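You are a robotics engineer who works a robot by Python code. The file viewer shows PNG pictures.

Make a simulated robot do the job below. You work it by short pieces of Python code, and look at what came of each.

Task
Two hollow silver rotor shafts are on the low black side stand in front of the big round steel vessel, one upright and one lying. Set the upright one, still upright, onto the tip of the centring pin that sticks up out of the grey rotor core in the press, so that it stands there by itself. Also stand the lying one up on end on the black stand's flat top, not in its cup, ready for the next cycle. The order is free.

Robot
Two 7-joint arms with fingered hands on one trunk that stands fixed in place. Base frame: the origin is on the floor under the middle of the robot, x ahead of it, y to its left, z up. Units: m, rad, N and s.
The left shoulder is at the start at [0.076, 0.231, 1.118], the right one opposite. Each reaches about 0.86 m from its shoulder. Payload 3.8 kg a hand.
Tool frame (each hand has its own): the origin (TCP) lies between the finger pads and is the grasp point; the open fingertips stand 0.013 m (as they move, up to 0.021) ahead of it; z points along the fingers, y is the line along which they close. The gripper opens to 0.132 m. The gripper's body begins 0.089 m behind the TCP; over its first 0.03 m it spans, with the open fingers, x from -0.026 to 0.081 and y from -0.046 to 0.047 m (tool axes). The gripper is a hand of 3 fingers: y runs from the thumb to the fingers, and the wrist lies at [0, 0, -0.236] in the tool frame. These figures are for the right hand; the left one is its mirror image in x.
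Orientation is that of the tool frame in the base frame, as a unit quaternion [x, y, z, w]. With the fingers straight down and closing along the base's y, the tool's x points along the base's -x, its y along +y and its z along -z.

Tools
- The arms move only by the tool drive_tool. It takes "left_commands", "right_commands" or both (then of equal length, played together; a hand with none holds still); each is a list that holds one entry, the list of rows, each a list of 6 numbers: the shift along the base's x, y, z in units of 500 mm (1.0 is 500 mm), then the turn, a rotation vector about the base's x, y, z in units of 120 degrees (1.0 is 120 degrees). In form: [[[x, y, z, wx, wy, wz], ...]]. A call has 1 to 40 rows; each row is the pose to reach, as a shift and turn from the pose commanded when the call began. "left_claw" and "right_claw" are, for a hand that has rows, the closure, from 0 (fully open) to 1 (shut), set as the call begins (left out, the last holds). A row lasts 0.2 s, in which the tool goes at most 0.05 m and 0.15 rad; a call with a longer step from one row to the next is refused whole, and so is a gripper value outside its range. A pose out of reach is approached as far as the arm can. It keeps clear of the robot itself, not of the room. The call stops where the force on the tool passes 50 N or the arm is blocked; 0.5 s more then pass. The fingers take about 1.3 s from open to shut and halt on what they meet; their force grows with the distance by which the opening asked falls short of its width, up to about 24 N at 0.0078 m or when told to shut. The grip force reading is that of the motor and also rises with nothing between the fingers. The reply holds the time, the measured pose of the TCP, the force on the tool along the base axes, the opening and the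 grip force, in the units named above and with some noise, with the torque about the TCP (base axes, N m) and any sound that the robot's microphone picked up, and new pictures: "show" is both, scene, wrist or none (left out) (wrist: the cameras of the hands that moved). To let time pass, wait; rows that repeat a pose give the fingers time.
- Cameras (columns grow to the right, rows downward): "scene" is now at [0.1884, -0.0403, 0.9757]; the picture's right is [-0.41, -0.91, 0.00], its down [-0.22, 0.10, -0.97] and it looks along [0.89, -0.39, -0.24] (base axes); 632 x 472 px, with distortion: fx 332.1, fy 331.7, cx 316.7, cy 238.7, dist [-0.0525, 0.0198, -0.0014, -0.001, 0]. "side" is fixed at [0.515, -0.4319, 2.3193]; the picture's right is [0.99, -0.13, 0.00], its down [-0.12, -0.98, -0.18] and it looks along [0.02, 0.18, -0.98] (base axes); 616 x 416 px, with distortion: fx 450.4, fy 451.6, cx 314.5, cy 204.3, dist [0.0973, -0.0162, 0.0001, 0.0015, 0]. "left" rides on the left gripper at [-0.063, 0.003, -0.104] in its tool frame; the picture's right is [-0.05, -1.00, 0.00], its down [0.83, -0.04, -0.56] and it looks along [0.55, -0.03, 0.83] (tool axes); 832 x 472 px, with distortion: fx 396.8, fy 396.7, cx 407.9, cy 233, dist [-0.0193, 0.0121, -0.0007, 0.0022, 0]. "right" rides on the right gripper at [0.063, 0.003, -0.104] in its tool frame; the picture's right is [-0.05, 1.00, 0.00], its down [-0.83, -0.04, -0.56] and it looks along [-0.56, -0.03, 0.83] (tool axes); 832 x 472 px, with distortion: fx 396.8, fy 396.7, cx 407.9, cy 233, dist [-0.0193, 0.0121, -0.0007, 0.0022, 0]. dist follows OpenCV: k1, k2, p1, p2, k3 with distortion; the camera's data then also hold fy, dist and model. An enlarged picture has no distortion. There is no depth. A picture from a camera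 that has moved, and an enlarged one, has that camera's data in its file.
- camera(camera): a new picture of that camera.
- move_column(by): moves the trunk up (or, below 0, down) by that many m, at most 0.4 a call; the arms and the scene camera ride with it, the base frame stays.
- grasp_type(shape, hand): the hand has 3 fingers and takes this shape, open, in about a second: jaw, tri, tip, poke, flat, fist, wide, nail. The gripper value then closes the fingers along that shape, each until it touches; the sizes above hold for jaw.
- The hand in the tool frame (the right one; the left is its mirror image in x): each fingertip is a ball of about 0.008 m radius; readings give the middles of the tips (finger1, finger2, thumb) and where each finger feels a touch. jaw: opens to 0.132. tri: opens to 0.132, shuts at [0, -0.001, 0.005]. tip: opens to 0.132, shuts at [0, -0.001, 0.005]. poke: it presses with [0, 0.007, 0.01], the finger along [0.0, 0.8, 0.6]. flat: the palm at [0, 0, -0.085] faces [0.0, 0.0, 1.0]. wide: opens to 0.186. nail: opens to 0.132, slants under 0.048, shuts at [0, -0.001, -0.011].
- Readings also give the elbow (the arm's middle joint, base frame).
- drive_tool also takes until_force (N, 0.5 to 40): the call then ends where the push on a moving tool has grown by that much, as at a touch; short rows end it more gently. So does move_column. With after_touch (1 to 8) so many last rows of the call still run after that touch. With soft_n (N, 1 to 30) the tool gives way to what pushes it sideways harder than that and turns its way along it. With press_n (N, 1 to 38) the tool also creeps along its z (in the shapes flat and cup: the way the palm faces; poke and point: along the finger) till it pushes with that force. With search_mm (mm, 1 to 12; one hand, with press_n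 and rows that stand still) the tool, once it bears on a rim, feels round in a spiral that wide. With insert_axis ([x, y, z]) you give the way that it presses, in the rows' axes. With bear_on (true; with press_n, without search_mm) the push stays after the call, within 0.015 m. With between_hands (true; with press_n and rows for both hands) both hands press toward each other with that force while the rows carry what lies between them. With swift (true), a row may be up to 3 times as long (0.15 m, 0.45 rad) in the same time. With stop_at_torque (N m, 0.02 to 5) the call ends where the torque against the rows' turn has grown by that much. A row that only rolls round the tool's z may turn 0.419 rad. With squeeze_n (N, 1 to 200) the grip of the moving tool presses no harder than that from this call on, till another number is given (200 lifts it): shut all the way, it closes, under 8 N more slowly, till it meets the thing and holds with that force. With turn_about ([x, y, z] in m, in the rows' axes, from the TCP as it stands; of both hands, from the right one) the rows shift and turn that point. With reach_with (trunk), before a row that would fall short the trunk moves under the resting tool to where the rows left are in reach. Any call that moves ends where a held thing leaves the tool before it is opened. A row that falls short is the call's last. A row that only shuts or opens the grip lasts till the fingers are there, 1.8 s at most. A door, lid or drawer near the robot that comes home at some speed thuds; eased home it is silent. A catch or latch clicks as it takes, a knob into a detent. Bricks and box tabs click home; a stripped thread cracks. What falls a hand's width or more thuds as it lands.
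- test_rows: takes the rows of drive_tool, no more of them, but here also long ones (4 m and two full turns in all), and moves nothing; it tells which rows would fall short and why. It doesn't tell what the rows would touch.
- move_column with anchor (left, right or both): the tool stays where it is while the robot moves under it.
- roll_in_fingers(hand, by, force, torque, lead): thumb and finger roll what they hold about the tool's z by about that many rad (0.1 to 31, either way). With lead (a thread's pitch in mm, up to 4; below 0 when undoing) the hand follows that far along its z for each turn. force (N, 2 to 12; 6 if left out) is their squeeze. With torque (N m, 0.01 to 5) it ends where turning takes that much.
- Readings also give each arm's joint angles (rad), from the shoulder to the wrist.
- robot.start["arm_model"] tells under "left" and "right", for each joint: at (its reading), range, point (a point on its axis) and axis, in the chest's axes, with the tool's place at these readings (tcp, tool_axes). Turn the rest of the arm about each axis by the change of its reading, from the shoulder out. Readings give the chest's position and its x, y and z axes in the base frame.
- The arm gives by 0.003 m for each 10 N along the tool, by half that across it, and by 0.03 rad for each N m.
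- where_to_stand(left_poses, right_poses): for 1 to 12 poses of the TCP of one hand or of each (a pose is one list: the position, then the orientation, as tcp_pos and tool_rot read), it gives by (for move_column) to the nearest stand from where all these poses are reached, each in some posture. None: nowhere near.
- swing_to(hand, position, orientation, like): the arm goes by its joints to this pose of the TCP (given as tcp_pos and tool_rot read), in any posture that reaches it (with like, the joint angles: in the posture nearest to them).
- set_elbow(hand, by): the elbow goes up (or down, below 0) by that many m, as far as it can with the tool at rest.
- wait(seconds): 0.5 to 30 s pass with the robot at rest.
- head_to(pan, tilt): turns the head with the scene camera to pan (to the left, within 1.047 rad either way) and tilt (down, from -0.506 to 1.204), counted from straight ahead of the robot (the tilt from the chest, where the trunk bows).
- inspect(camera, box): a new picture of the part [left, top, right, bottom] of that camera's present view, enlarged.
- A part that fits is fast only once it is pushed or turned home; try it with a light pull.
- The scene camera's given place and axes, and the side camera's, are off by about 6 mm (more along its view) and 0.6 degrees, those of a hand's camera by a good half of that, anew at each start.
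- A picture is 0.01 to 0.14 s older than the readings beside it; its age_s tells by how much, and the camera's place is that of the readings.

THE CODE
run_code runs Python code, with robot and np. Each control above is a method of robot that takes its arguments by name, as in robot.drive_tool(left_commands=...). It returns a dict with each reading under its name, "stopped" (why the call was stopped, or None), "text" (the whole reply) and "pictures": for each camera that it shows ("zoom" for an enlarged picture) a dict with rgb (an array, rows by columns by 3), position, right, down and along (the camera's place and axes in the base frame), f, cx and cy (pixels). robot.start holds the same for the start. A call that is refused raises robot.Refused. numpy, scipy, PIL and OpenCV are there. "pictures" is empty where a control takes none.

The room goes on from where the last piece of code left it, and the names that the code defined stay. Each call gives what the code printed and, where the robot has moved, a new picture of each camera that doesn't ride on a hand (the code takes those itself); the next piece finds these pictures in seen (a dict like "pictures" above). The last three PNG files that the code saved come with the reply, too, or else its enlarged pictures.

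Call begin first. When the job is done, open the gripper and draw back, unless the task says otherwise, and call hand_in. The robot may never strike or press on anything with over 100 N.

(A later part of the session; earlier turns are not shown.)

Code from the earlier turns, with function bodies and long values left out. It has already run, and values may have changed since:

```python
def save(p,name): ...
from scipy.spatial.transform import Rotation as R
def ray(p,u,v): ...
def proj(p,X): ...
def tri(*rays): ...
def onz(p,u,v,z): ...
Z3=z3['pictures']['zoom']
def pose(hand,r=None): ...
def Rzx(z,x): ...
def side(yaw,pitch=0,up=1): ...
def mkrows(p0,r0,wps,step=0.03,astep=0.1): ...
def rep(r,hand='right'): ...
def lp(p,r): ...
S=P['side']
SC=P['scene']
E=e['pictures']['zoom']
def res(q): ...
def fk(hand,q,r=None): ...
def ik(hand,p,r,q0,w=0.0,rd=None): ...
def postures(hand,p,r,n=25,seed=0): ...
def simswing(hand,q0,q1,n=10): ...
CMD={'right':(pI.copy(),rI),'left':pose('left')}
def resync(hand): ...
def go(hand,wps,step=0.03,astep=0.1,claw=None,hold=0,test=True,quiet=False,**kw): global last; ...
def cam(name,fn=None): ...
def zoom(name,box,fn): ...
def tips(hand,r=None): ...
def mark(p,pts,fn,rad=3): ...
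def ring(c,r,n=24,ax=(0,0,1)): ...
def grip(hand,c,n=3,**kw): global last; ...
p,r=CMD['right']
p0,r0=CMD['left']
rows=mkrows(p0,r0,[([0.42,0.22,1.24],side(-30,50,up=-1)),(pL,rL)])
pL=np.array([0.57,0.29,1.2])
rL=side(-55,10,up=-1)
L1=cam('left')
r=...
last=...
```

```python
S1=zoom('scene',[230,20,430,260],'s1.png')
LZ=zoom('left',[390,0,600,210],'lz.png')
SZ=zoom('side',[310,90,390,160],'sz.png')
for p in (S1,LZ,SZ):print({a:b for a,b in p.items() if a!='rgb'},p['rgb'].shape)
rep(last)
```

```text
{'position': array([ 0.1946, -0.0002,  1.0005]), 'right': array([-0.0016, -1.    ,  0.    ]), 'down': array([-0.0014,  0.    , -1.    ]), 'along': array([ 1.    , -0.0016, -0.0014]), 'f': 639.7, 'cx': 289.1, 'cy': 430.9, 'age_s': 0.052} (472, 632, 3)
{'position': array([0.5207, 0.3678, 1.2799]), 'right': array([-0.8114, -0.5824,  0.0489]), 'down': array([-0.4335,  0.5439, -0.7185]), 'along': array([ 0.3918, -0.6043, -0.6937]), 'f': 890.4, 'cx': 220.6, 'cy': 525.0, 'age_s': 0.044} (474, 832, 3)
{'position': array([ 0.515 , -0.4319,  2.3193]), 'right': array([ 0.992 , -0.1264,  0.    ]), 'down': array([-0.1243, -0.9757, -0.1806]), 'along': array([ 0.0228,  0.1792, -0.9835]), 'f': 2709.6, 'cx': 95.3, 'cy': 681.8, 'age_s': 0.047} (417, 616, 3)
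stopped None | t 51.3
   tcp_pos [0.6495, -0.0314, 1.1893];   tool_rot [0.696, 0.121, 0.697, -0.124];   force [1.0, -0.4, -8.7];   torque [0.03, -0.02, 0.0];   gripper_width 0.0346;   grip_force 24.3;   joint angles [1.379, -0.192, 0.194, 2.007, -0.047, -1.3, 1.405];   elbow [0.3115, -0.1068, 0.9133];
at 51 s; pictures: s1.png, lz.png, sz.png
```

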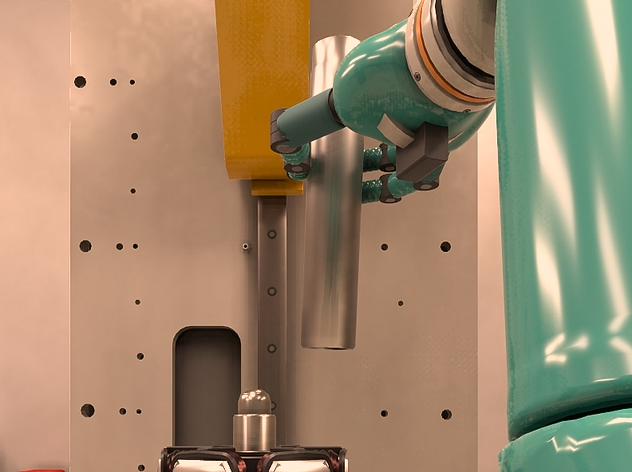

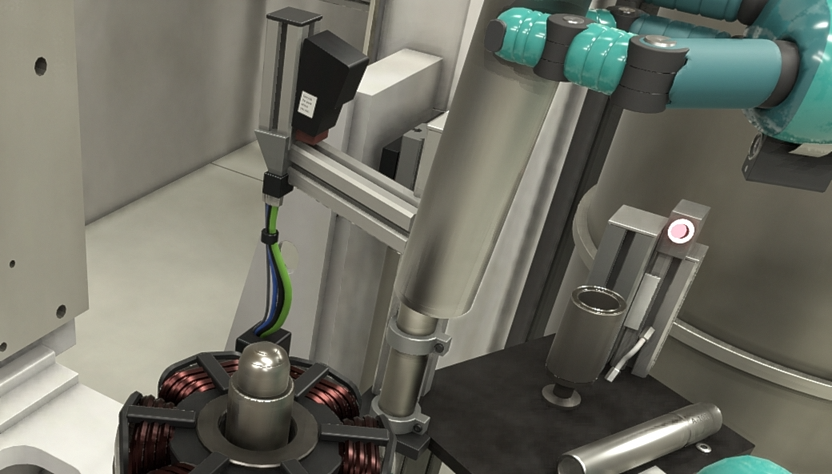

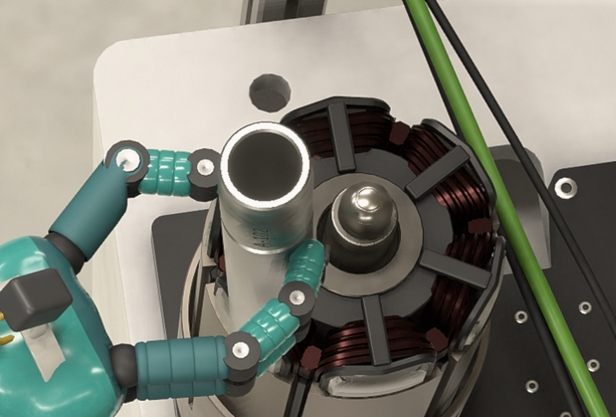

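```python
def plane(p,a,b):
    o,d1=ray(p,*a);_,d2=ray(p,*b);n=np.cross(d1,d2);return n/np.linalg.norm(n)
def midplane(p,l1,l2,r1,r2):
    a=plane(p,l1,l2);b=plane(p,r1,r2);n=a+b;return n/np.linalg.norm(n)
n1=midplane(S1,(311,70),(302,340),(362.5,170),(356,340))
n2=midplane(LZ,(468,60),(398,295),(556,90),(472,305))
ax=np.cross(n1,n2);ax/=np.linalg.norm(ax)*np.sign(ax[2]);print('axis',ax,np.degrees(ax[:2]))
bot,e=tri(ray(S1,329,347),ray(LZ,435,300));print('bottom',bot,e)
top,e=tri(ray(S1,336,44),ray(SZ,265,165));print('top',top,e)
pin,e=tri(ray(S1,254.5,390),ray(LZ,264,352));print('pin S-L',pin,e)
pin2,e=tri(ray(S1,254.5,390),ray(SZ,369,199));print('pin S-side',pin2,e)
print('pin with R',tri(ray(S1,254.5,390),ray(LZ,264,352),ray(SZ,369,199)))
print((top-pin2)-(bot-pin))
LZ2=zoom('left',[470,0,580,160],'lz2.png')
```

```text
axis [-0.0801 -0.0309  0.9963] [-4.5893 -1.7678]
bottom [ 0.6573 -0.0284  1.0582] [0.0026944576171876425, 0.002694457617187571]
top [ 0.6355 -0.0341  1.2659] [0.0010243260528162925, 0.0010243260528162354]
pin S-L [0.7197 0.0292 1.0308] [0.0031302525944768562, 0.0031302525944766684]
pin S-side [0.7113 0.0275 1.033 ] [0.000640319771222655, 0.0006403197712226244]
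pin with R (array([0.7152, 0.0297, 1.031 ]), [0.003326433019238873, 0.004887041156020886, 0.0036338388281547482])
[-0.0134 -0.0041  0.2055]
at 51 s; pictures: lz2.png
```

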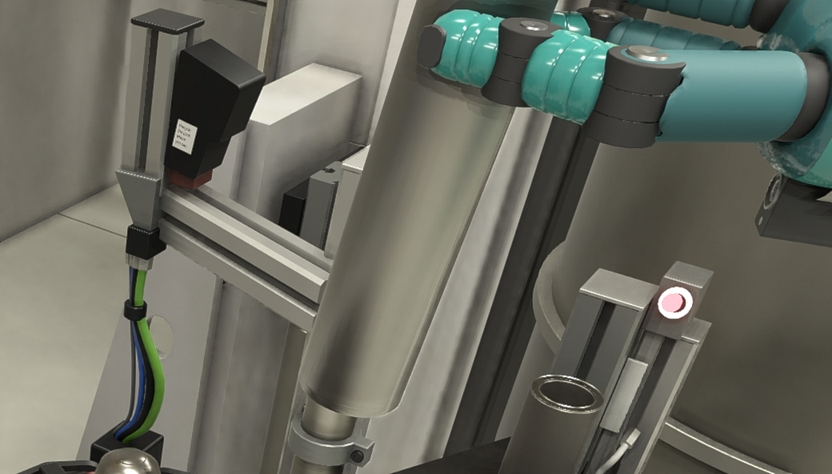

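```python
def rot_between(a,b):
    a=np.array(a,float)/np.linalg.norm(a);b=np.array(b,float)/np.linalg.norm(b);v=np.cross(a,b)
    return R.from_rotvec(v/np.linalg.norm(v)*np.arcsin(np.linalg.norm(v)))
axm=np.array([-0.072,-0.026,1.0])
p,r=CMD['right']
go('right',[(p,rot_between(axm,[0,0,1])*r)],astep=0.012,hold=2)
print(last.get('right_touch'))
go('left',[([0.60,0.25,1.16],side(-58,-10,up=-1))],step=0.02,astep=0.06)
L3=cam('left');R8=cam('right')
S1=zoom('scene',[230,20,430,260],'s1.png')
```

```text
stopped None | t 53.2
   tcp_pos [0.6492, -0.0314, 1.1907];   tool_rot [0.723, 0.128, 0.669, -0.116];   force [0.5, 0.1, -10.4];   torque [0.04, -0.03, -0.03];   gripper_width 0.0347;   grip_force 24.0;   joint angles [1.442, -0.18, 0.208, 1.988, -0.07, -1.417, 1.414];   elbow [0.3212, -0.105, 0.9288];
[[0.0115, 0.0195, 0.0038], [-0.0124, 0.019, 0.0046], [0.0, -0.0202, 0.002]]
stopped None | t 57.2
   tcp_pos [0.6015, 0.2505, 1.1606];   tool_rot [0.311, 0.564, -0.368, 0.671];   force [0.2, -0.3, -0.3];   torque [0.01, -0.02, 0.04];   gripper_width 0.1316;   grip_force 0.1;   joint angles [0.878, 1.079, 0.147, 1.693, -0.876, 0.777, -2.447];   elbow [0.2256, 0.4959, 0.9633];
at 57 s; pictures: scene, side, left.png, right.png, s1.png
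```

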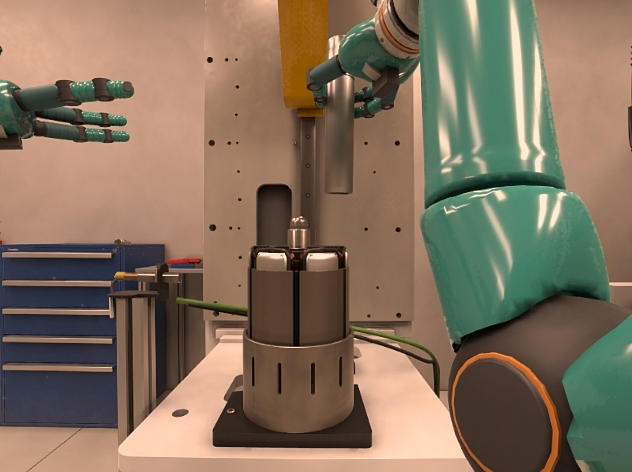

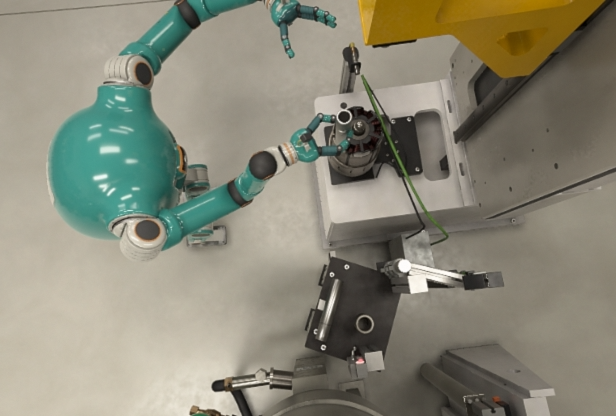

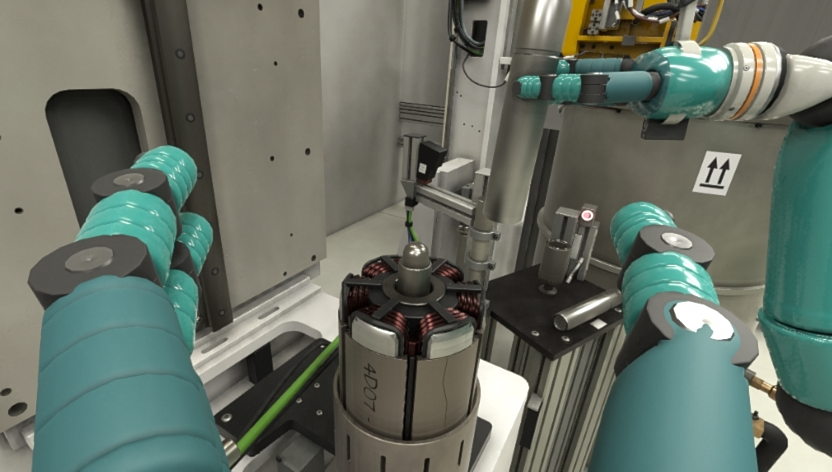

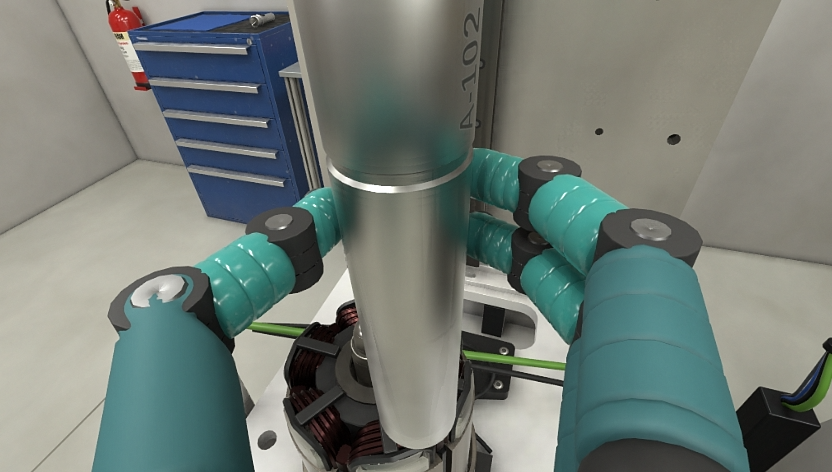

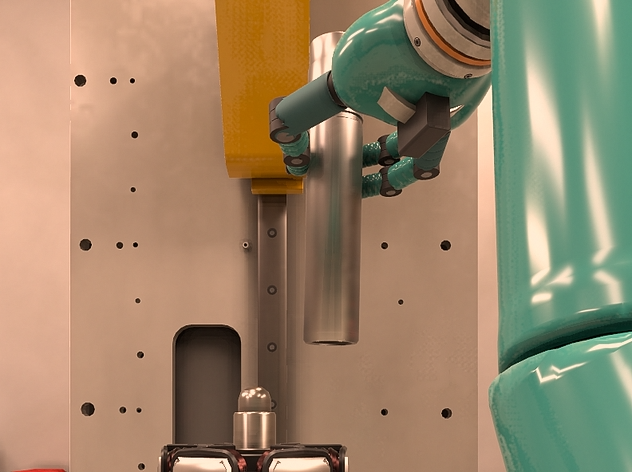

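```python
LZ=zoom('left',[380,0,600,300],'lz.png')
S1=zoom('scene',[275,110,375,255],'s1.png')
SZ=zoom('side',[320,95,380,145],'sz.png')
```

```text
at 57 s; pictures: lz.png, s1.png, sz.png
```

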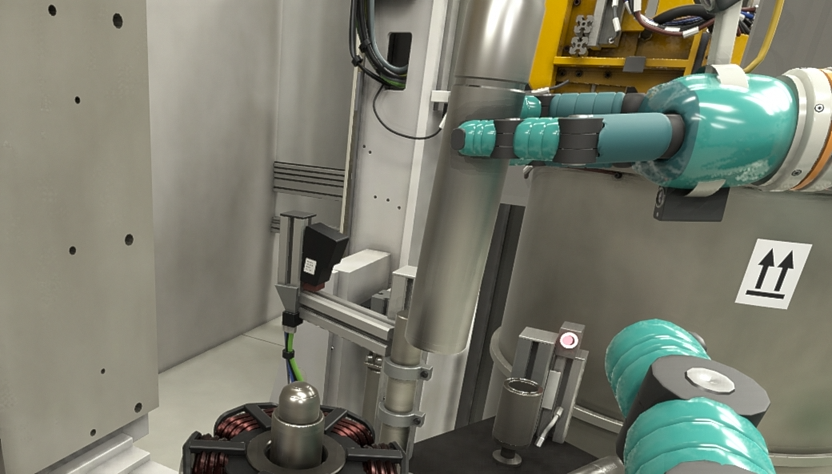

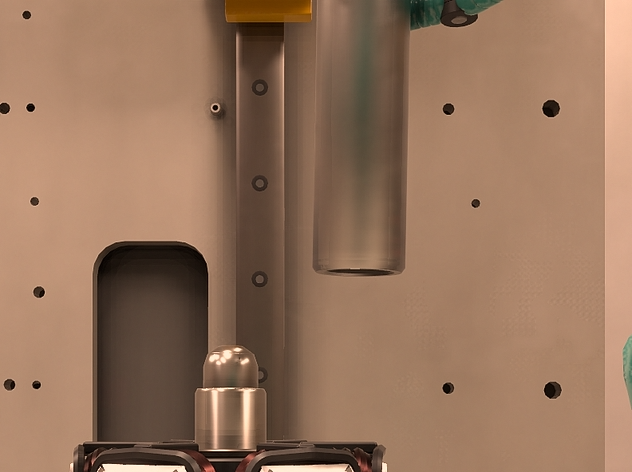

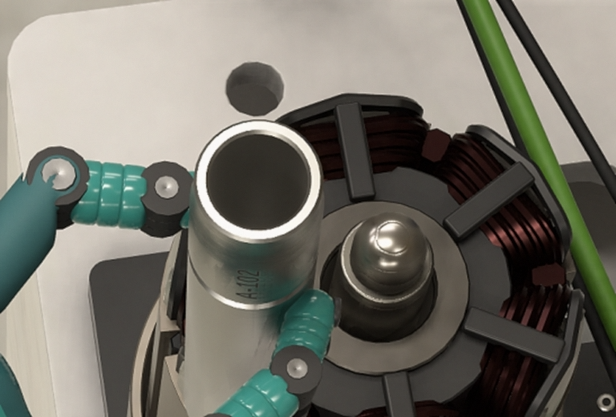

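```python
n1=midplane(S1,(316,30),(313,265),(410,30),(406,265))
n2=midplane(LZ,(451,85),(406,335),(529,90),(467,342))
ax=np.cross(n1,n2);ax/=np.linalg.norm(ax)*np.sign(ax[2]);print('axis',ax,np.degrees(ax[:2]))
bot,e=tri(ray(S1,359.5,271),ray(LZ,436.5,339));print('bottom',bot,e)
pin,e=tri(ray(S1,231,346),ray(LZ,299,386));print('pin S-L',pin,e)
print(pin-bot)
print(onz(SZ,258,180,bot[2]+0.207)-onz(SZ,389,234,pin[2]))
# plumb reference in the left picture: post and rotor edges
for nm,p,a,b in [('plate edge',LZ,(145,10),(159,395)),('scene plate',S1,(604.5,10),(604.5,400))]:
    print(nm,np.degrees(plane(p,a,b)[2]))
```

```text
axis [-0.0483 -0.0116  0.9988] [-2.7664 -0.6661]
bottom [ 0.6541 -0.0309  1.0608] [0.0010700989363507443, 0.0010700989363509514]
pin S-L [0.7207 0.0286 1.0317] [0.002756600415451549, 0.0027566004154515322]
[ 0.0666  0.0595 -0.0291]
[-0.0714 -0.0634  0.2361]
plate edge 0.07105711151971025
scene plate -0.021151177599442964
at 57 s; pictures: none, as the robot has not moved
```

```python
def ease(hand,p1,r1=None,n=20,hold=1,claw=None,**kw):
    p0,r0=CMD[hand];r1=r0 if r1 is None else r1
    dv=(r1*r0.inv()).as_rotvec();p1=np.array(p1,float)
    wps=[]
    for i in range(1,n+1):
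        t=i/n;t=t*t*(3-2*t)
        wps.append((p0+(p1-p0)*t,R.from_rotvec(dv*t)*r0))
    return go(hand,wps,step=0.05,astep=0.15,hold=hold,claw=claw,**kw)
p,r=CMD['right']
dR=rot_between([-0.040,-0.013,1],[0,0,1])
foot=np.array([0.004,0.001,-0.131])
tgt=p+(pin-bot)+[0,0,0.013]+foot-dR.apply(foot)
print(tgt)
ease('right',tgt,dR*r,n=20)
print(last.get('right_touch'))
R9=cam('right')
LZ=zoom('left',[330,0,550,300],'lz.png')
S1=zoom('scene',[255,110,355,255],'s1.png')
```

```text
[0.7218 0.0312 1.174 ]
stopped None | t 61.5
   tcp_pos [0.7216, 0.03, 1.1736];   tool_rot [0.736, 0.128, 0.655, -0.115];   force [0.7, -0.2, -9.2];   torque [0.03, -0.03, -0.03];   gripper_width 0.0345;   grip_force 24.0;   joint angles [1.552, -0.187, 0.206, 1.613, -0.134, -1.178, 1.496];   elbow [0.3335, -0.0891, 0.9571];
[[0.0116, 0.019, 0.0026], [-0.0119, 0.019, 0.0043], [0.0003, -0.0188, 0.0026]]
at 62 s; pictures: scene, side, right.png, lz.png, s1.png
```

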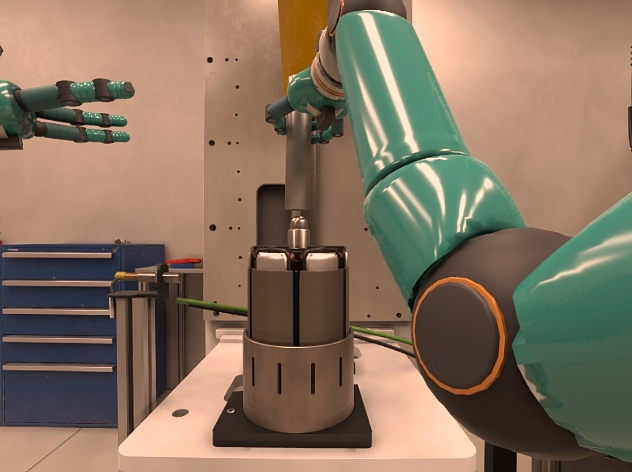

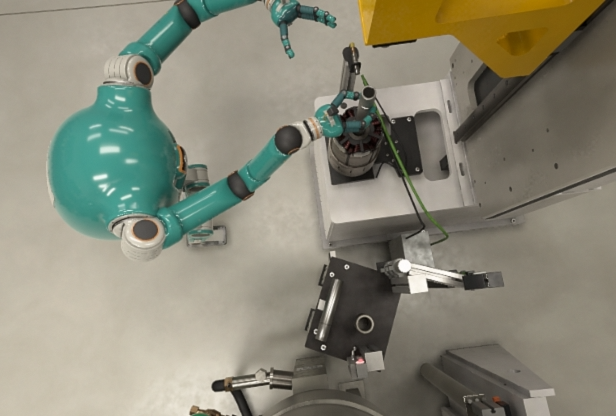

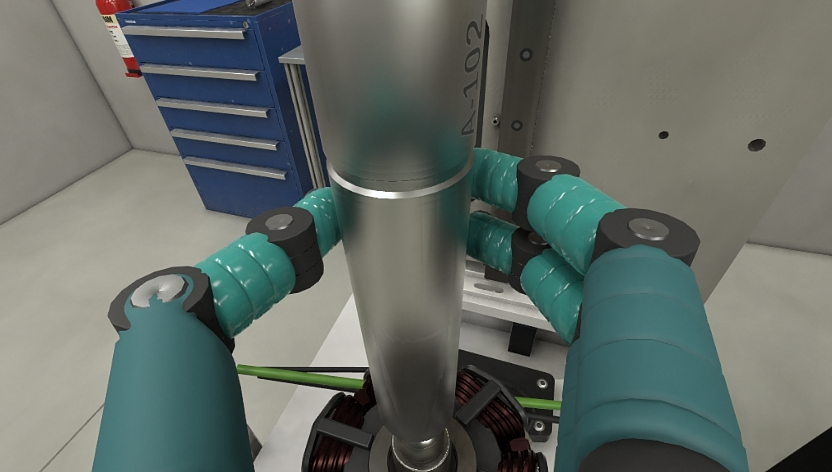

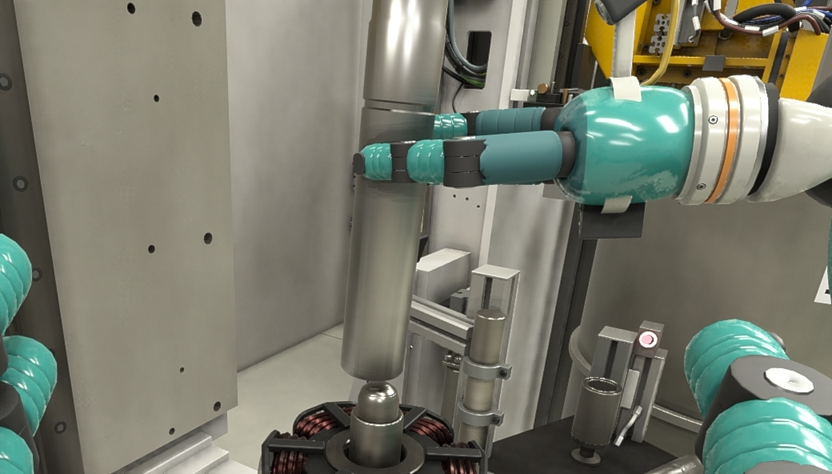

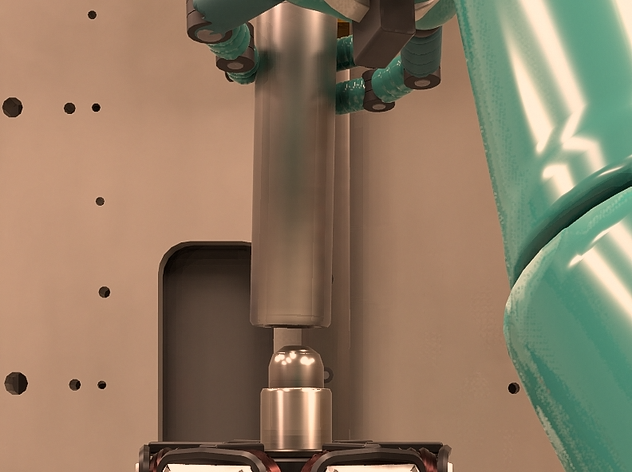

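```python
LZ2=zoom('left',[375,200,455,280],'lz2.png')
S2=zoom('scene',[268,190,328,250],'s2.png')
n1=midplane(S1,(254,90),(251,315),(336,90),(331,315))
n2=midplane(LZ,(361,110),(342,360),(434,115),(403,365))
ax=np.cross(n1,n2);ax/=np.linalg.norm(ax)*np.sign(ax[2]);print('axis',ax,np.degrees(ax[:2]))
```

```text
axis [-0.0318 -0.0197  0.9993] [-1.8227 -1.1301]
at 62 s; pictures: lz2.png, s2.png
```

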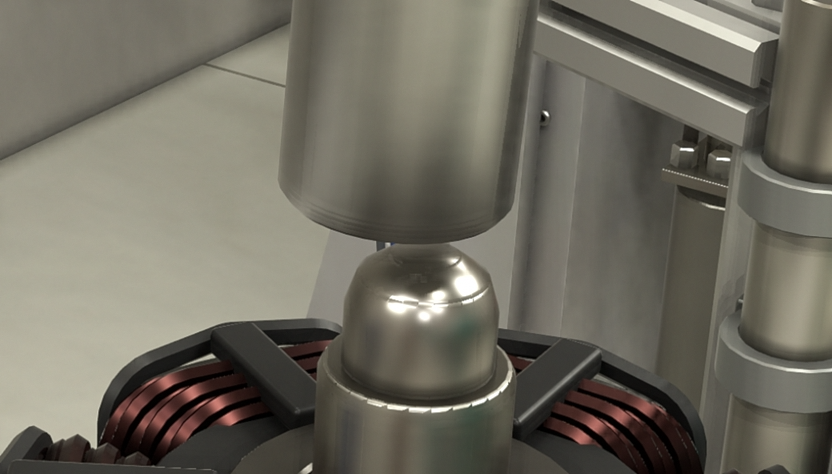

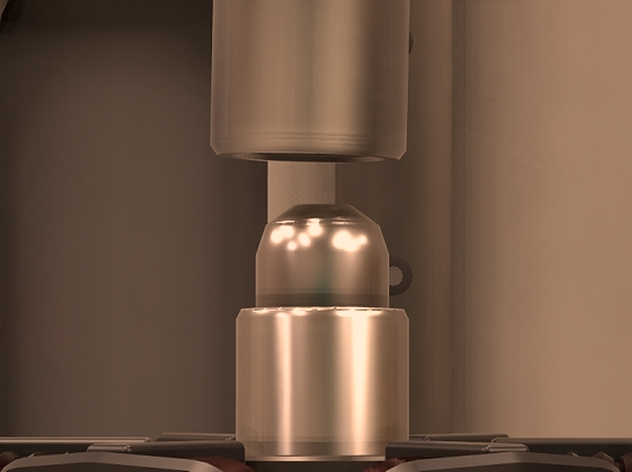

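```python
bot,e=tri(ray(S2,308.5,155),ray(LZ2,397,195));print('bottom',bot,e)
pin,e=tri(ray(S2,322.5,308),ray(LZ2,416,372));print('shoulder',pin,e)
d=pin-bot;print(d)
p,r=CMD['right']
dR=rot_between([-0.015,-0.010,1],[0,0,1])
foot=np.array([0.004,0.002,-0.131])
tgt=p+[d[0],d[1],-0.004]+(foot-dR.apply(foot))*0.7
ease('right',tgt,dR*r,n=6)
R9=cam('right')
LZ2=zoom('left',[375,200,455,280],'lz2.png')
S2=zoom('scene',[268,190,328,250],'s2.png')
```

```text
bottom [0.7244 0.0311 1.043 ] [0.001484113687634877, 0.0014841136876350533]
shoulder [0.7195 0.0287 1.0108] [0.0026604805272947346, 0.0026604805272948564]
[-0.0048 -0.0024 -0.0322]
stopped None | t 63.0
   tcp_pos [0.718, 0.0305, 1.1689];   tool_rot [0.743, 0.129, 0.647, -0.113];   force [0.3, 0.0, -9.1];   torque [0.0, 0.0, 0.02];   gripper_width 0.0345;   grip_force 23.5;   joint angles [1.548, -0.19, 0.204, 1.625, -0.136, -1.208, 1.492];   elbow [0.3332, -0.0907, 0.9551];
at 63 s; pictures: scene, side, right.png, lz2.png, s2.png
```

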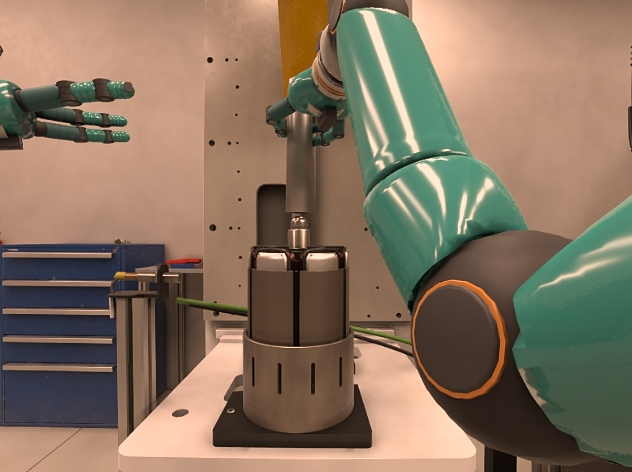

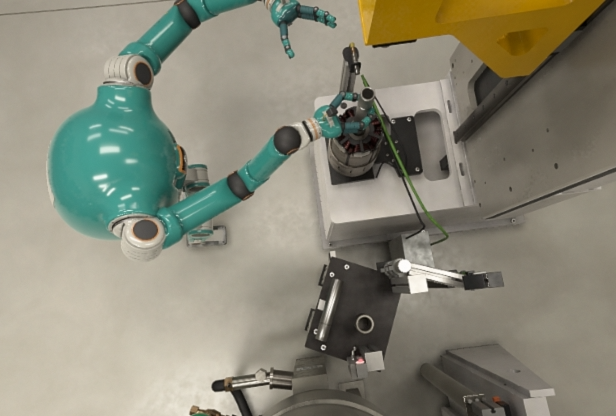

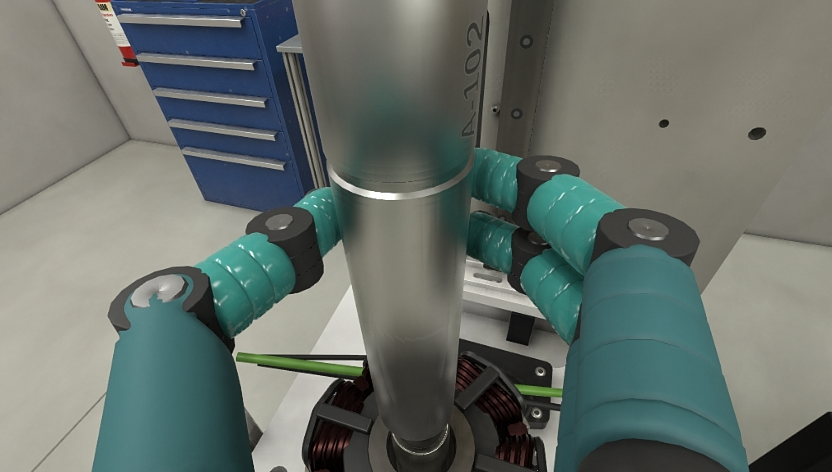

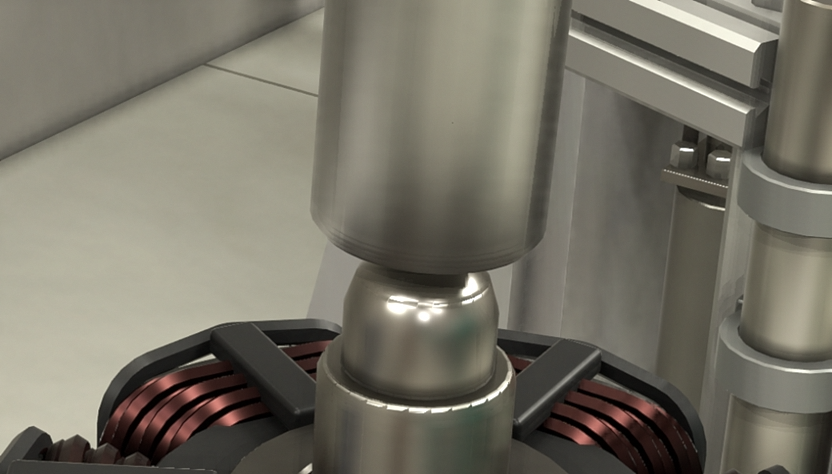

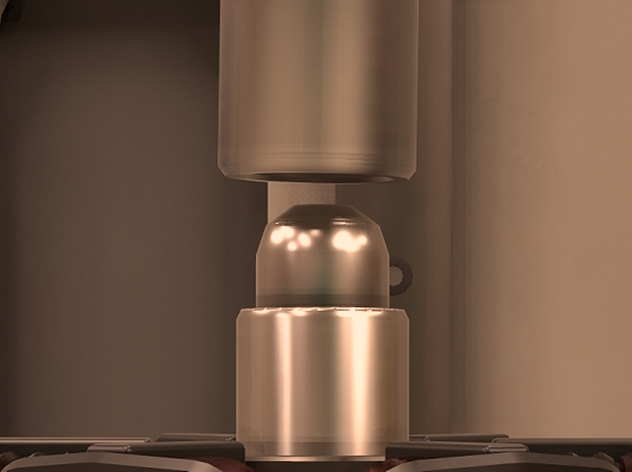

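```python
bot,e=tri(ray(S2,317.5,176),ray(LZ2,429,227));print('bottom',bot,e)
d=pin-bot;print(d)
p,r=CMD['right']
go('right',[(p+[d[0],d[1],-0.003],None),(p+[d[0],d[1],d[2]-0.003],None)],step=0.0015,until_force=5)
print(last.get('right_touch'))
R9=cam('right')
LZ2=zoom('left',[375,200,455,280],'lz2.png')
S2=zoom('scene',[268,190,328,250],'s2.png')
```

```text
bottom [0.7187 0.0292 1.0383] [0.0017078727692406606, 0.0017078727692404832]
[ 0.0009 -0.0005 -0.0274]
(resync) [-0.0004  0.0003  0.0024]
stopped stopped in row 22 (right hand): the force on the tool changed by as much as was asked; the commanded pose now lies on the row's line, as far along as the tool got | t 68.2
   tcp_pos [0.7188, 0.0295, 1.142];   tool_rot [0.742, 0.13, 0.648, -0.112];   force [0.5, 0.4, -5.8];   torque [-0.03, -0.03, -0.03];   gripper_width 0.0339;   grip_force 24.3;   joint angles [1.47, -0.166, 0.141, 1.644, -0.117, -1.162, 1.527];   elbow [0.3235, -0.1061, 0.936];
[[0.0111, 0.0191, 0.0029], [-0.0113, 0.019, 0.0038], [-0.0005, -0.0188, 0.0021]]
at 68 s; pictures: scene, side, right.png, lz2.png, s2.png
```

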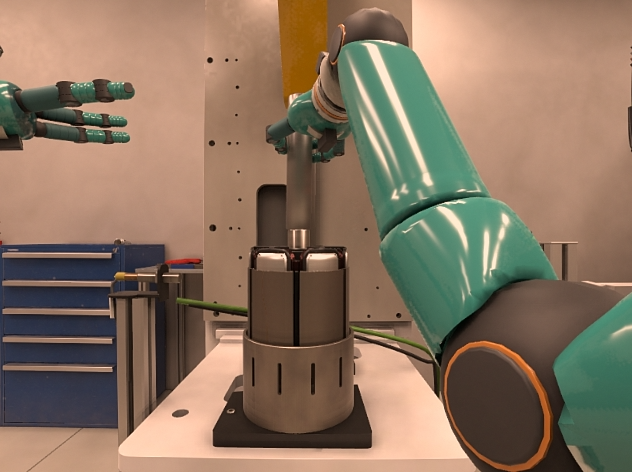

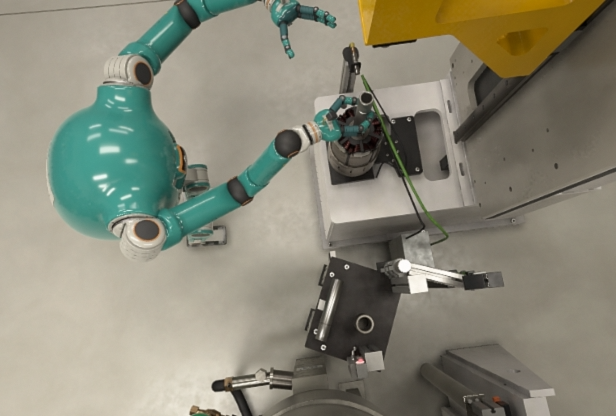

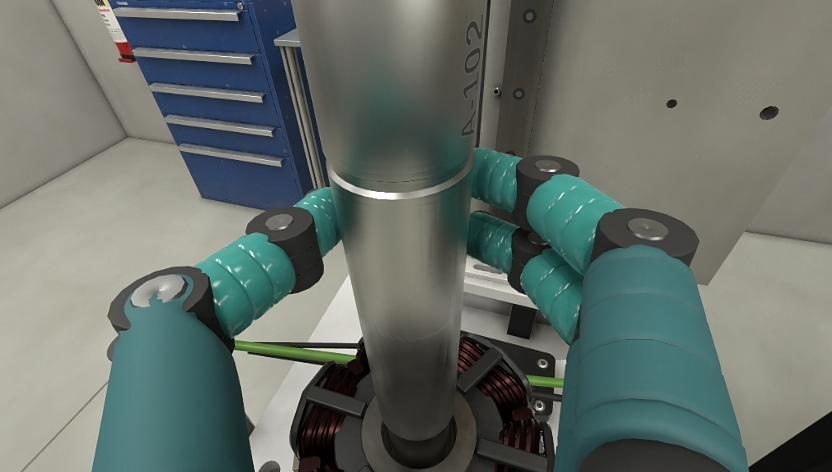

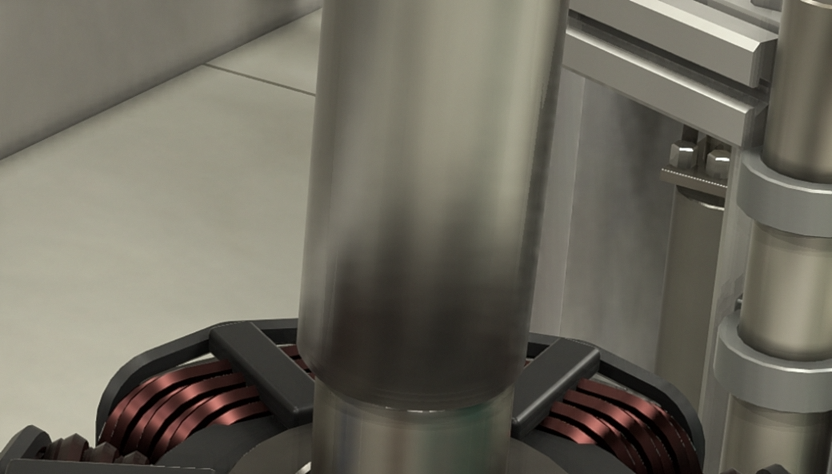

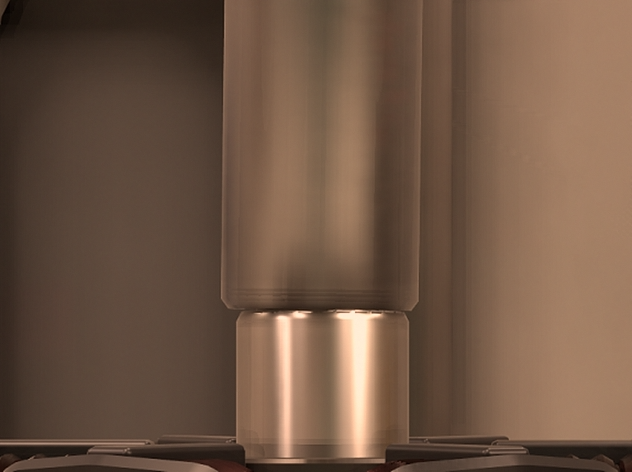

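```python
p,r=CMD['right']
go('right',[(p+[0,0,-0.0015],None)],step=0.0005,hold=3)
print(last.get('right_mean force'))
if last['right_mean force'][2]>-4:
    grip('right',0.76,n=4);print(last.get('right_mean force'))
    grip('right',0.70,n=3)
    grip('right',0.45,n=4);print(last.get('right_mean force'),last.get('right_touch'))
R9=cam('right')
LZ=zoom('left',[330,0,550,300],'lz.png')
S2=zoom('scene',[268,190,328,250],'s2.png')
```

```text
stopped None | t 69.6
   tcp_pos [0.7187, 0.0292, 1.1418];   tool_rot [0.741, 0.13, 0.649, -0.113];   force [0.9, 1.0, -0.3];   torque [-0.04, -0.04, 0.01];   gripper_width 0.0339;   grip_force 23.7;   joint angles [1.466, -0.166, 0.143, 1.644, -0.117, -1.159, 1.525];   elbow [0.3235, -0.1061, 0.936];
[1.22, 0.39, -1.26]
stopped None | t 71.8
   tcp_pos [0.7209, 0.03, 1.1438];   tool_rot [0.742, 0.129, 0.648, -0.112];   force [0.0, -0.6, -6.5];   torque [-0.04, -0.01, 0.03];   gripper_width 0.0334;   grip_force 5.7;   joint angles [1.471, -0.164, 0.145, 1.641, -0.115, -1.162, 1.525];   elbow [0.3306, -0.1025, 0.9354];
  tips [[0.012, 0.0235, 0.006], [-0.0122, 0.0249, 0.0054], [0.0006, -0.0251, 0.0041]]
[0.49, 0.26, -5.57]
stopped None | t 74.0
   tcp_pos [0.7211, 0.0303, 1.1436];   tool_rot [0.741, 0.13, 0.648, -0.113];   force [-0.4, 0.9, -0.5];   torque [0.04, 0.01, 0.02];   gripper_width 0.0384;   grip_force 0.1;   joint angles [1.471, -0.166, 0.145, 1.637, -0.117, -1.159, 1.527];   elbow [0.3266, -0.1015, 0.9354];
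  tips [[0.0119, 0.0278, 0.0059], [-0.0116, 0.028, 0.0058], [0.0005, -0.0291, 0.0045]]
stopped None | t 75.4
   tcp_pos [0.7211, 0.0301, 1.1438];   tool_rot [0.742, 0.13, 0.648, -0.113];   force [-0.4, -1.2, -0.5];   torque [0.0, 0.02, 0.02];   gripper_width 0.0731;   grip_force 0.0;   joint angles [1.471, -0.164, 0.145, 1.639, -0.117, -1.159, 1.527];   elbow [0.3268, -0.1027, 0.9365];
  tips [[0.0121, 0.0433, 0.0059], [-0.012, 0.0435, 0.0051], [-0.0004, -0.045, 0.0044]]
[-0.02, 0.1, -0.08] None
at 75 s; pictures: scene, side, right.png, lz.png, s2.png
```

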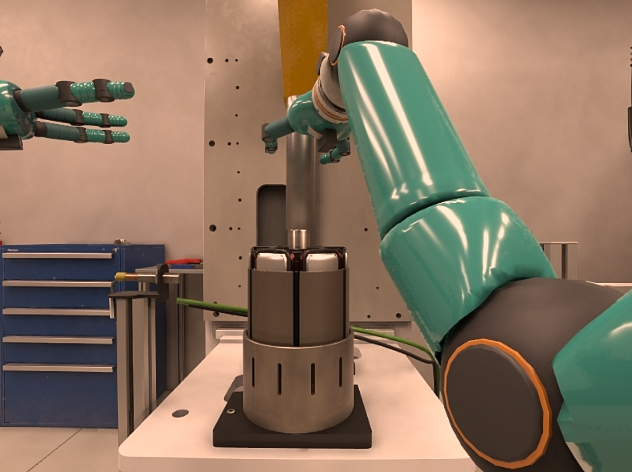

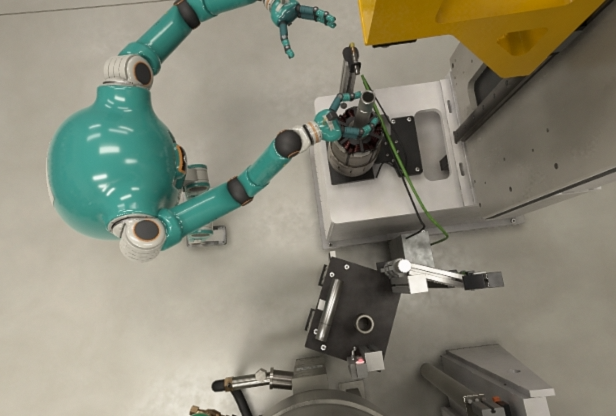

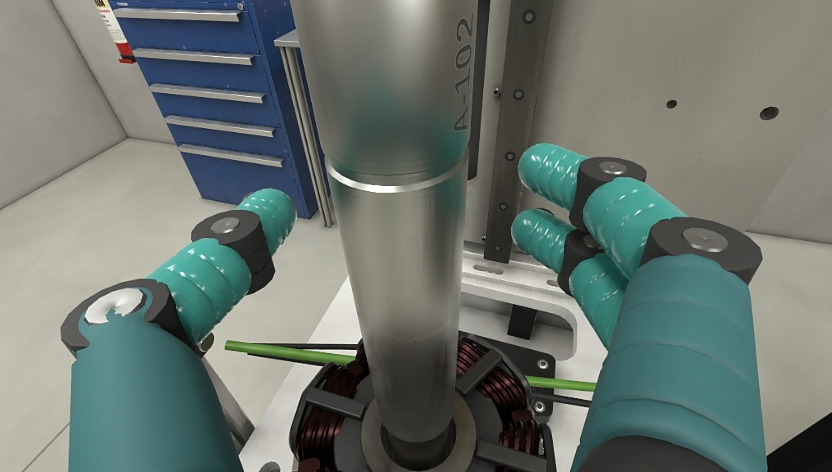

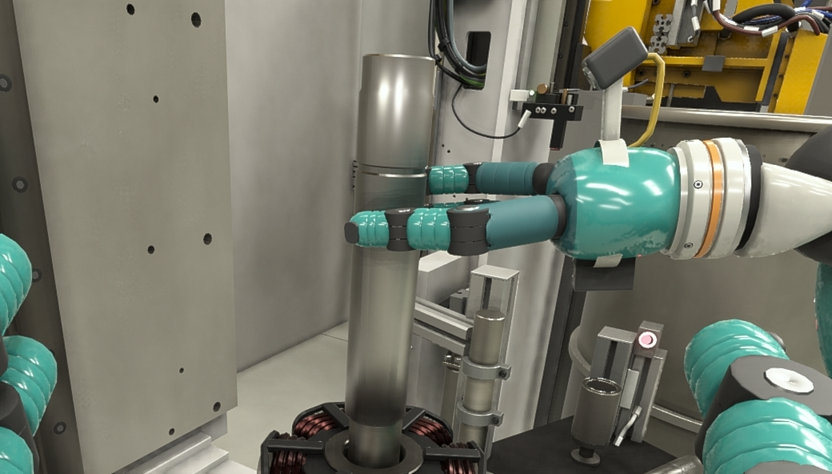

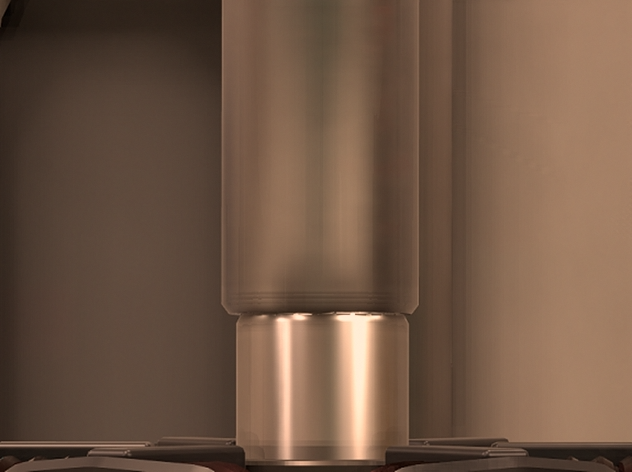

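```python
p,r=CMD['right'];z=r.apply([0,0,1])
go('right',[(p-z*0.05,None),(p-z*0.08+[0,-0.03,0],None),([0.63,-0.22,1.14],side(0,8))],step=0.015,astep=0.06)
LZ=zoom('left',[330,0,550,300],'lz.png')
S1=zoom('scene',[230,80,370,260],'s1.png')
print('table corner',tri(ray(SC,305,335),ray(S,323,216)))
print('post top',tri(ray(E,103,24),ray(Z3,432,72)))
print('profile top',tri(ray(SC,378,149),ray(Z3,472,122)))
```

```text
stopped None | t 80.0
   tcp_pos [0.6306, -0.2197, 1.1405];   tool_rot [0.754, 0.002, 0.657, -0.004];   force [0.4, 0.5, -0.5];   torque [0.03, -0.01, -0.02];   gripper_width 0.0731;   grip_force 0.1;   joint angles [1.26, 0.063, 0.307, 2.215, -0.089, -1.553, 1.475];   elbow [0.3211, -0.1924, 0.8841];
table corner (array([ 0.5752, -0.1912,  0.7335]), [0.002736267896455328, 0.002736267896455409])
post top (array([ 0.789 , -0.4008,  0.948 ]), [3.474702860216106e-05, 3.474702860213675e-05])
profile top (array([ 0.8115, -0.4591,  0.9907]), [0.0024257525833614006, 0.002425752583361542])
at 80 s; pictures: scene, side, lz.png, s1.png
```

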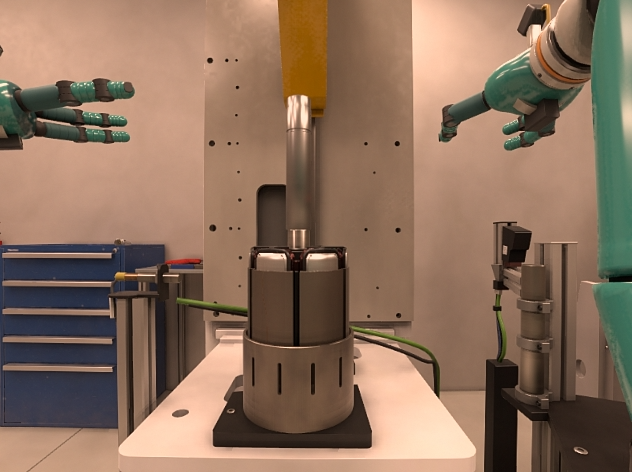

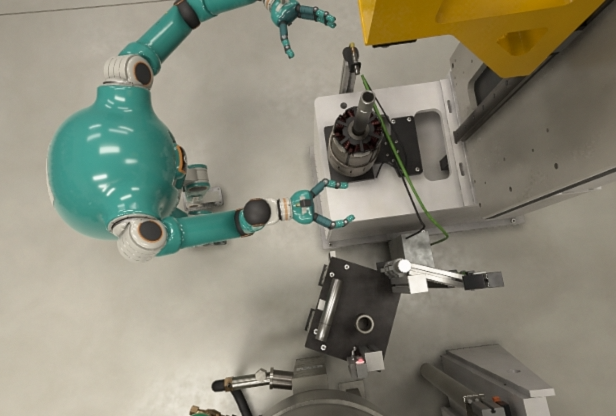

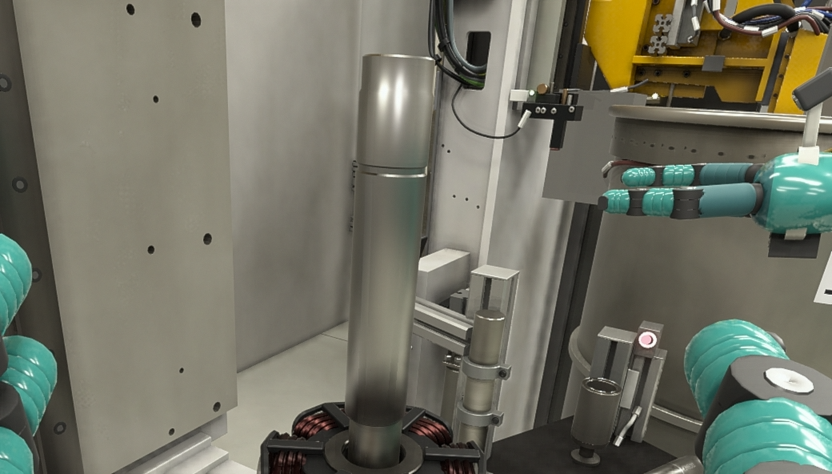

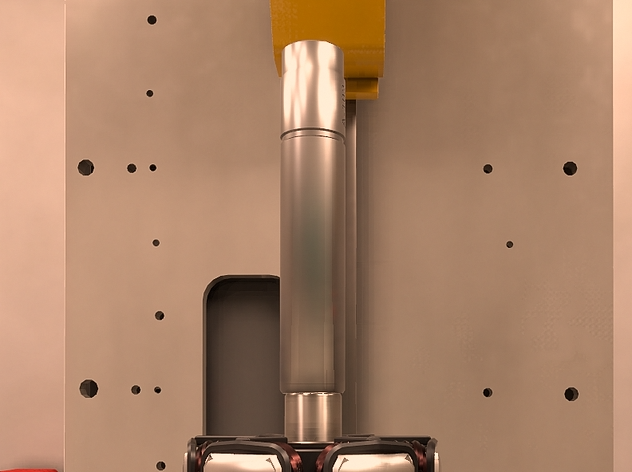

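```python
def U(psi): return np.array([np.cos(np.radians(psi)),np.sin(np.radians(psi)),0])
ZZ=np.array([0,0,1.]);RAD=0.019;ZT=0.699
def piv(C,th,psi,Lg,dz=0.004):
    t=np.radians(th);u=U(psi)
    d=np.cos(t)*u+np.sin(t)*ZZ;z=np.sin(t)*u-np.cos(t)*ZZ
    g=np.array(C)-RAD*z+Lg*d
    return g-dz*z,Rzx(z,d)
C0=np.array([0.6035,-0.415,ZT]);psi0=-114.3
def plan(C0,psi0,C1,psi1,Lg,n=30,th_y=40):
    out=[]
    for i in range(n+1):
        t=i/n;th=90*t
        k=np.clip((th-th_y)/(90-th_y),0,1);k=k*k*(3-2*k)*0.5+0.5*k*k
        C=C0+(C1-C0)*t
        out.append((th,psi0+(psi1-psi0)*k,C)+piv(C,th,psi0+(psi1-psi0)*k,Lg))
    return out
PL=plan(C0,psi0,np.array([0.595,-0.44,ZT]),-55,0.13,n=15)
q=np.array(last['right_joint angles'])
seq=[([0.62,-0.40,1.0],side(-35,10)),([0.60,-0.45,0.92],side(-50,5))]+[(x[3],x[4]) for x in PL[::-1]]
for p,r in seq:
    q,e=ik('right',np.array(p),r,q,w=0.03);pts=fk('right',q)[2]
    print(np.array(p).round(3),q.round(2),round(e,3),'el',pts[3].round(2),'wr',pts[5].round(2))
```

```text
[ 0.62 -0.4   1.  ] [ 0.94  0.02  0.39  2.09 -0.59 -1.16  1.76] 0.001 el [ 0.24 -0.22  0.81] wr [ 0.43 -0.27  1.04]
[ 0.6  -0.45  0.92] [ 0.79 -0.03  0.39  1.9  -1.02 -0.92  2.21] 0.001 el [ 0.2  -0.21  0.79] wr [ 0.45 -0.27  0.94]
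[ 0.582 -0.421  0.829] [ 0.64 -0.03  0.21  1.67 -1.45 -0.94  2.79] 0.001 el [ 0.15 -0.22  0.77] wr [ 0.45 -0.23  0.83]
[ 0.591 -0.43   0.831] [ 0.79 -0.05  0.29  1.59 -1.43 -1.08  2.72] 0.0 el [ 0.19 -0.2   0.79] wr [ 0.48 -0.22  0.86]
[ 0.598 -0.441  0.831] [ 0.94 -0.05  0.38  1.47 -1.43 -1.24  2.71] 0.0 el [ 0.24 -0.19  0.81] wr [ 0.53 -0.22  0.88]
[ 0.599 -0.453  0.83 ] [ 1.08 -0.02  0.47  1.32 -1.43 -1.39  2.75] 0.0 el [ 0.28 -0.19  0.84] wr [ 0.57 -0.23  0.9 ]
[ 0.597 -0.465  0.827] [ 1.21  0.04  0.56  1.17 -1.42 -1.52  2.82] 0.0 el [ 0.31 -0.2   0.87] wr [ 0.6  -0.25  0.92]
[ 0.591 -0.476  0.823] [ 1.31  0.1   0.64  1.04 -1.39 -1.62  2.89] 0.0 el [ 0.33 -0.21  0.9 ] wr [ 0.62 -0.27  0.94]
[ 0.582 -0.485  0.818] [ 1.38  0.16  0.72  0.95 -1.35 -1.68  2.95] 0.0 el [ 0.35 -0.22  0.92] wr [ 0.64 -0.3   0.96]
[ 0.573 -0.493  0.811] [ 1.41  0.19  0.8   0.93 -1.3  -1.72  2.98] 0.0 el [ 0.36 -0.23  0.93] wr [ 0.64 -0.33  0.97]
[ 0.566 -0.501  0.803] [ 1.42  0.21  0.86  0.96 -1.24 -1.73  2.96] 0.0 el [ 0.36 -0.24  0.93] wr [ 0.63 -0.36  0.98]
[ 0.562 -0.509  0.794] [ 1.41  0.23  0.92  1.01 -1.17 -1.73  2.9 ] 0.0 el [ 0.36 -0.25  0.93] wr [ 0.62 -0.38  0.99]
[ 0.559 -0.515  0.784] [ 1.41  0.24  0.98  1.05 -1.1  -1.72  2.85] 0.0 el [ 0.36 -0.26  0.93] wr [ 0.61 -0.41  0.99]
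[ 0.556 -0.521  0.773] [ 1.41  0.27  1.04  1.07 -1.02 -1.72  2.8 ] 0.0 el [ 0.36 -0.26  0.93] wr [ 0.6  -0.43  0.99]
[ 0.554 -0.526  0.761] [ 1.4   0.29  1.1   1.08 -0.95 -1.72  2.76] 0.0 el [ 0.36 -0.27  0.93] wr [ 0.58 -0.46  0.99]
[ 0.552 -0.53   0.749] [ 1.4   0.32  1.17  1.07 -0.88 -1.72  2.72] 0.0 el [ 0.36 -0.28  0.93] wr [ 0.57 -0.49  0.98]
[ 0.551 -0.532  0.735] [ 1.4   0.36  1.24  1.04 -0.81 -1.72  2.68] 0.0 el [ 0.35 -0.3   0.94] wr [ 0.56 -0.51  0.97]
[ 0.55  -0.533  0.722] [ 1.39  0.4   1.3   1.   -0.74 -1.72  2.65] 0.0 el [ 0.35 -0.31  0.94] wr [ 0.55 -0.53  0.96]
at 80 s; pictures: none, as the robot has not moved
```

```python
last=robot.head_to(pan=-0.75,tilt=0.35)
pg,rg=piv(C0,0,psi0,0.13)
r=go('right',[([0.62,-0.38,1.03],side(-30,15)),([0.57,-0.47,0.92],piv(C0,45,-85,0.13)[1]),(pg+[0,0,0.10],rg)],step=0.025,astep=0.09,claw=0.48)
T1=cam('right')
SZ=zoom('side',[280,240,440,390],'sz.png')
```

```text
stopped None | t 88.3
   tcp_pos [0.5507, -0.5349, 0.8229];   tool_rot [-0.543, 0.84, -0.001, 0.001];   force [0.6, -0.3, -0.5];   torque [-0.01, -0.02, 0.0];   gripper_width 0.0679;   grip_force 0.1;   joint angles [1.623, 0.407, 1.419, 1.122, -1.033, -1.817, 2.506];   elbow [0.386, -0.2904, 1.0028];
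at 88 s; pictures: scene, side, right.png, sz.png
```

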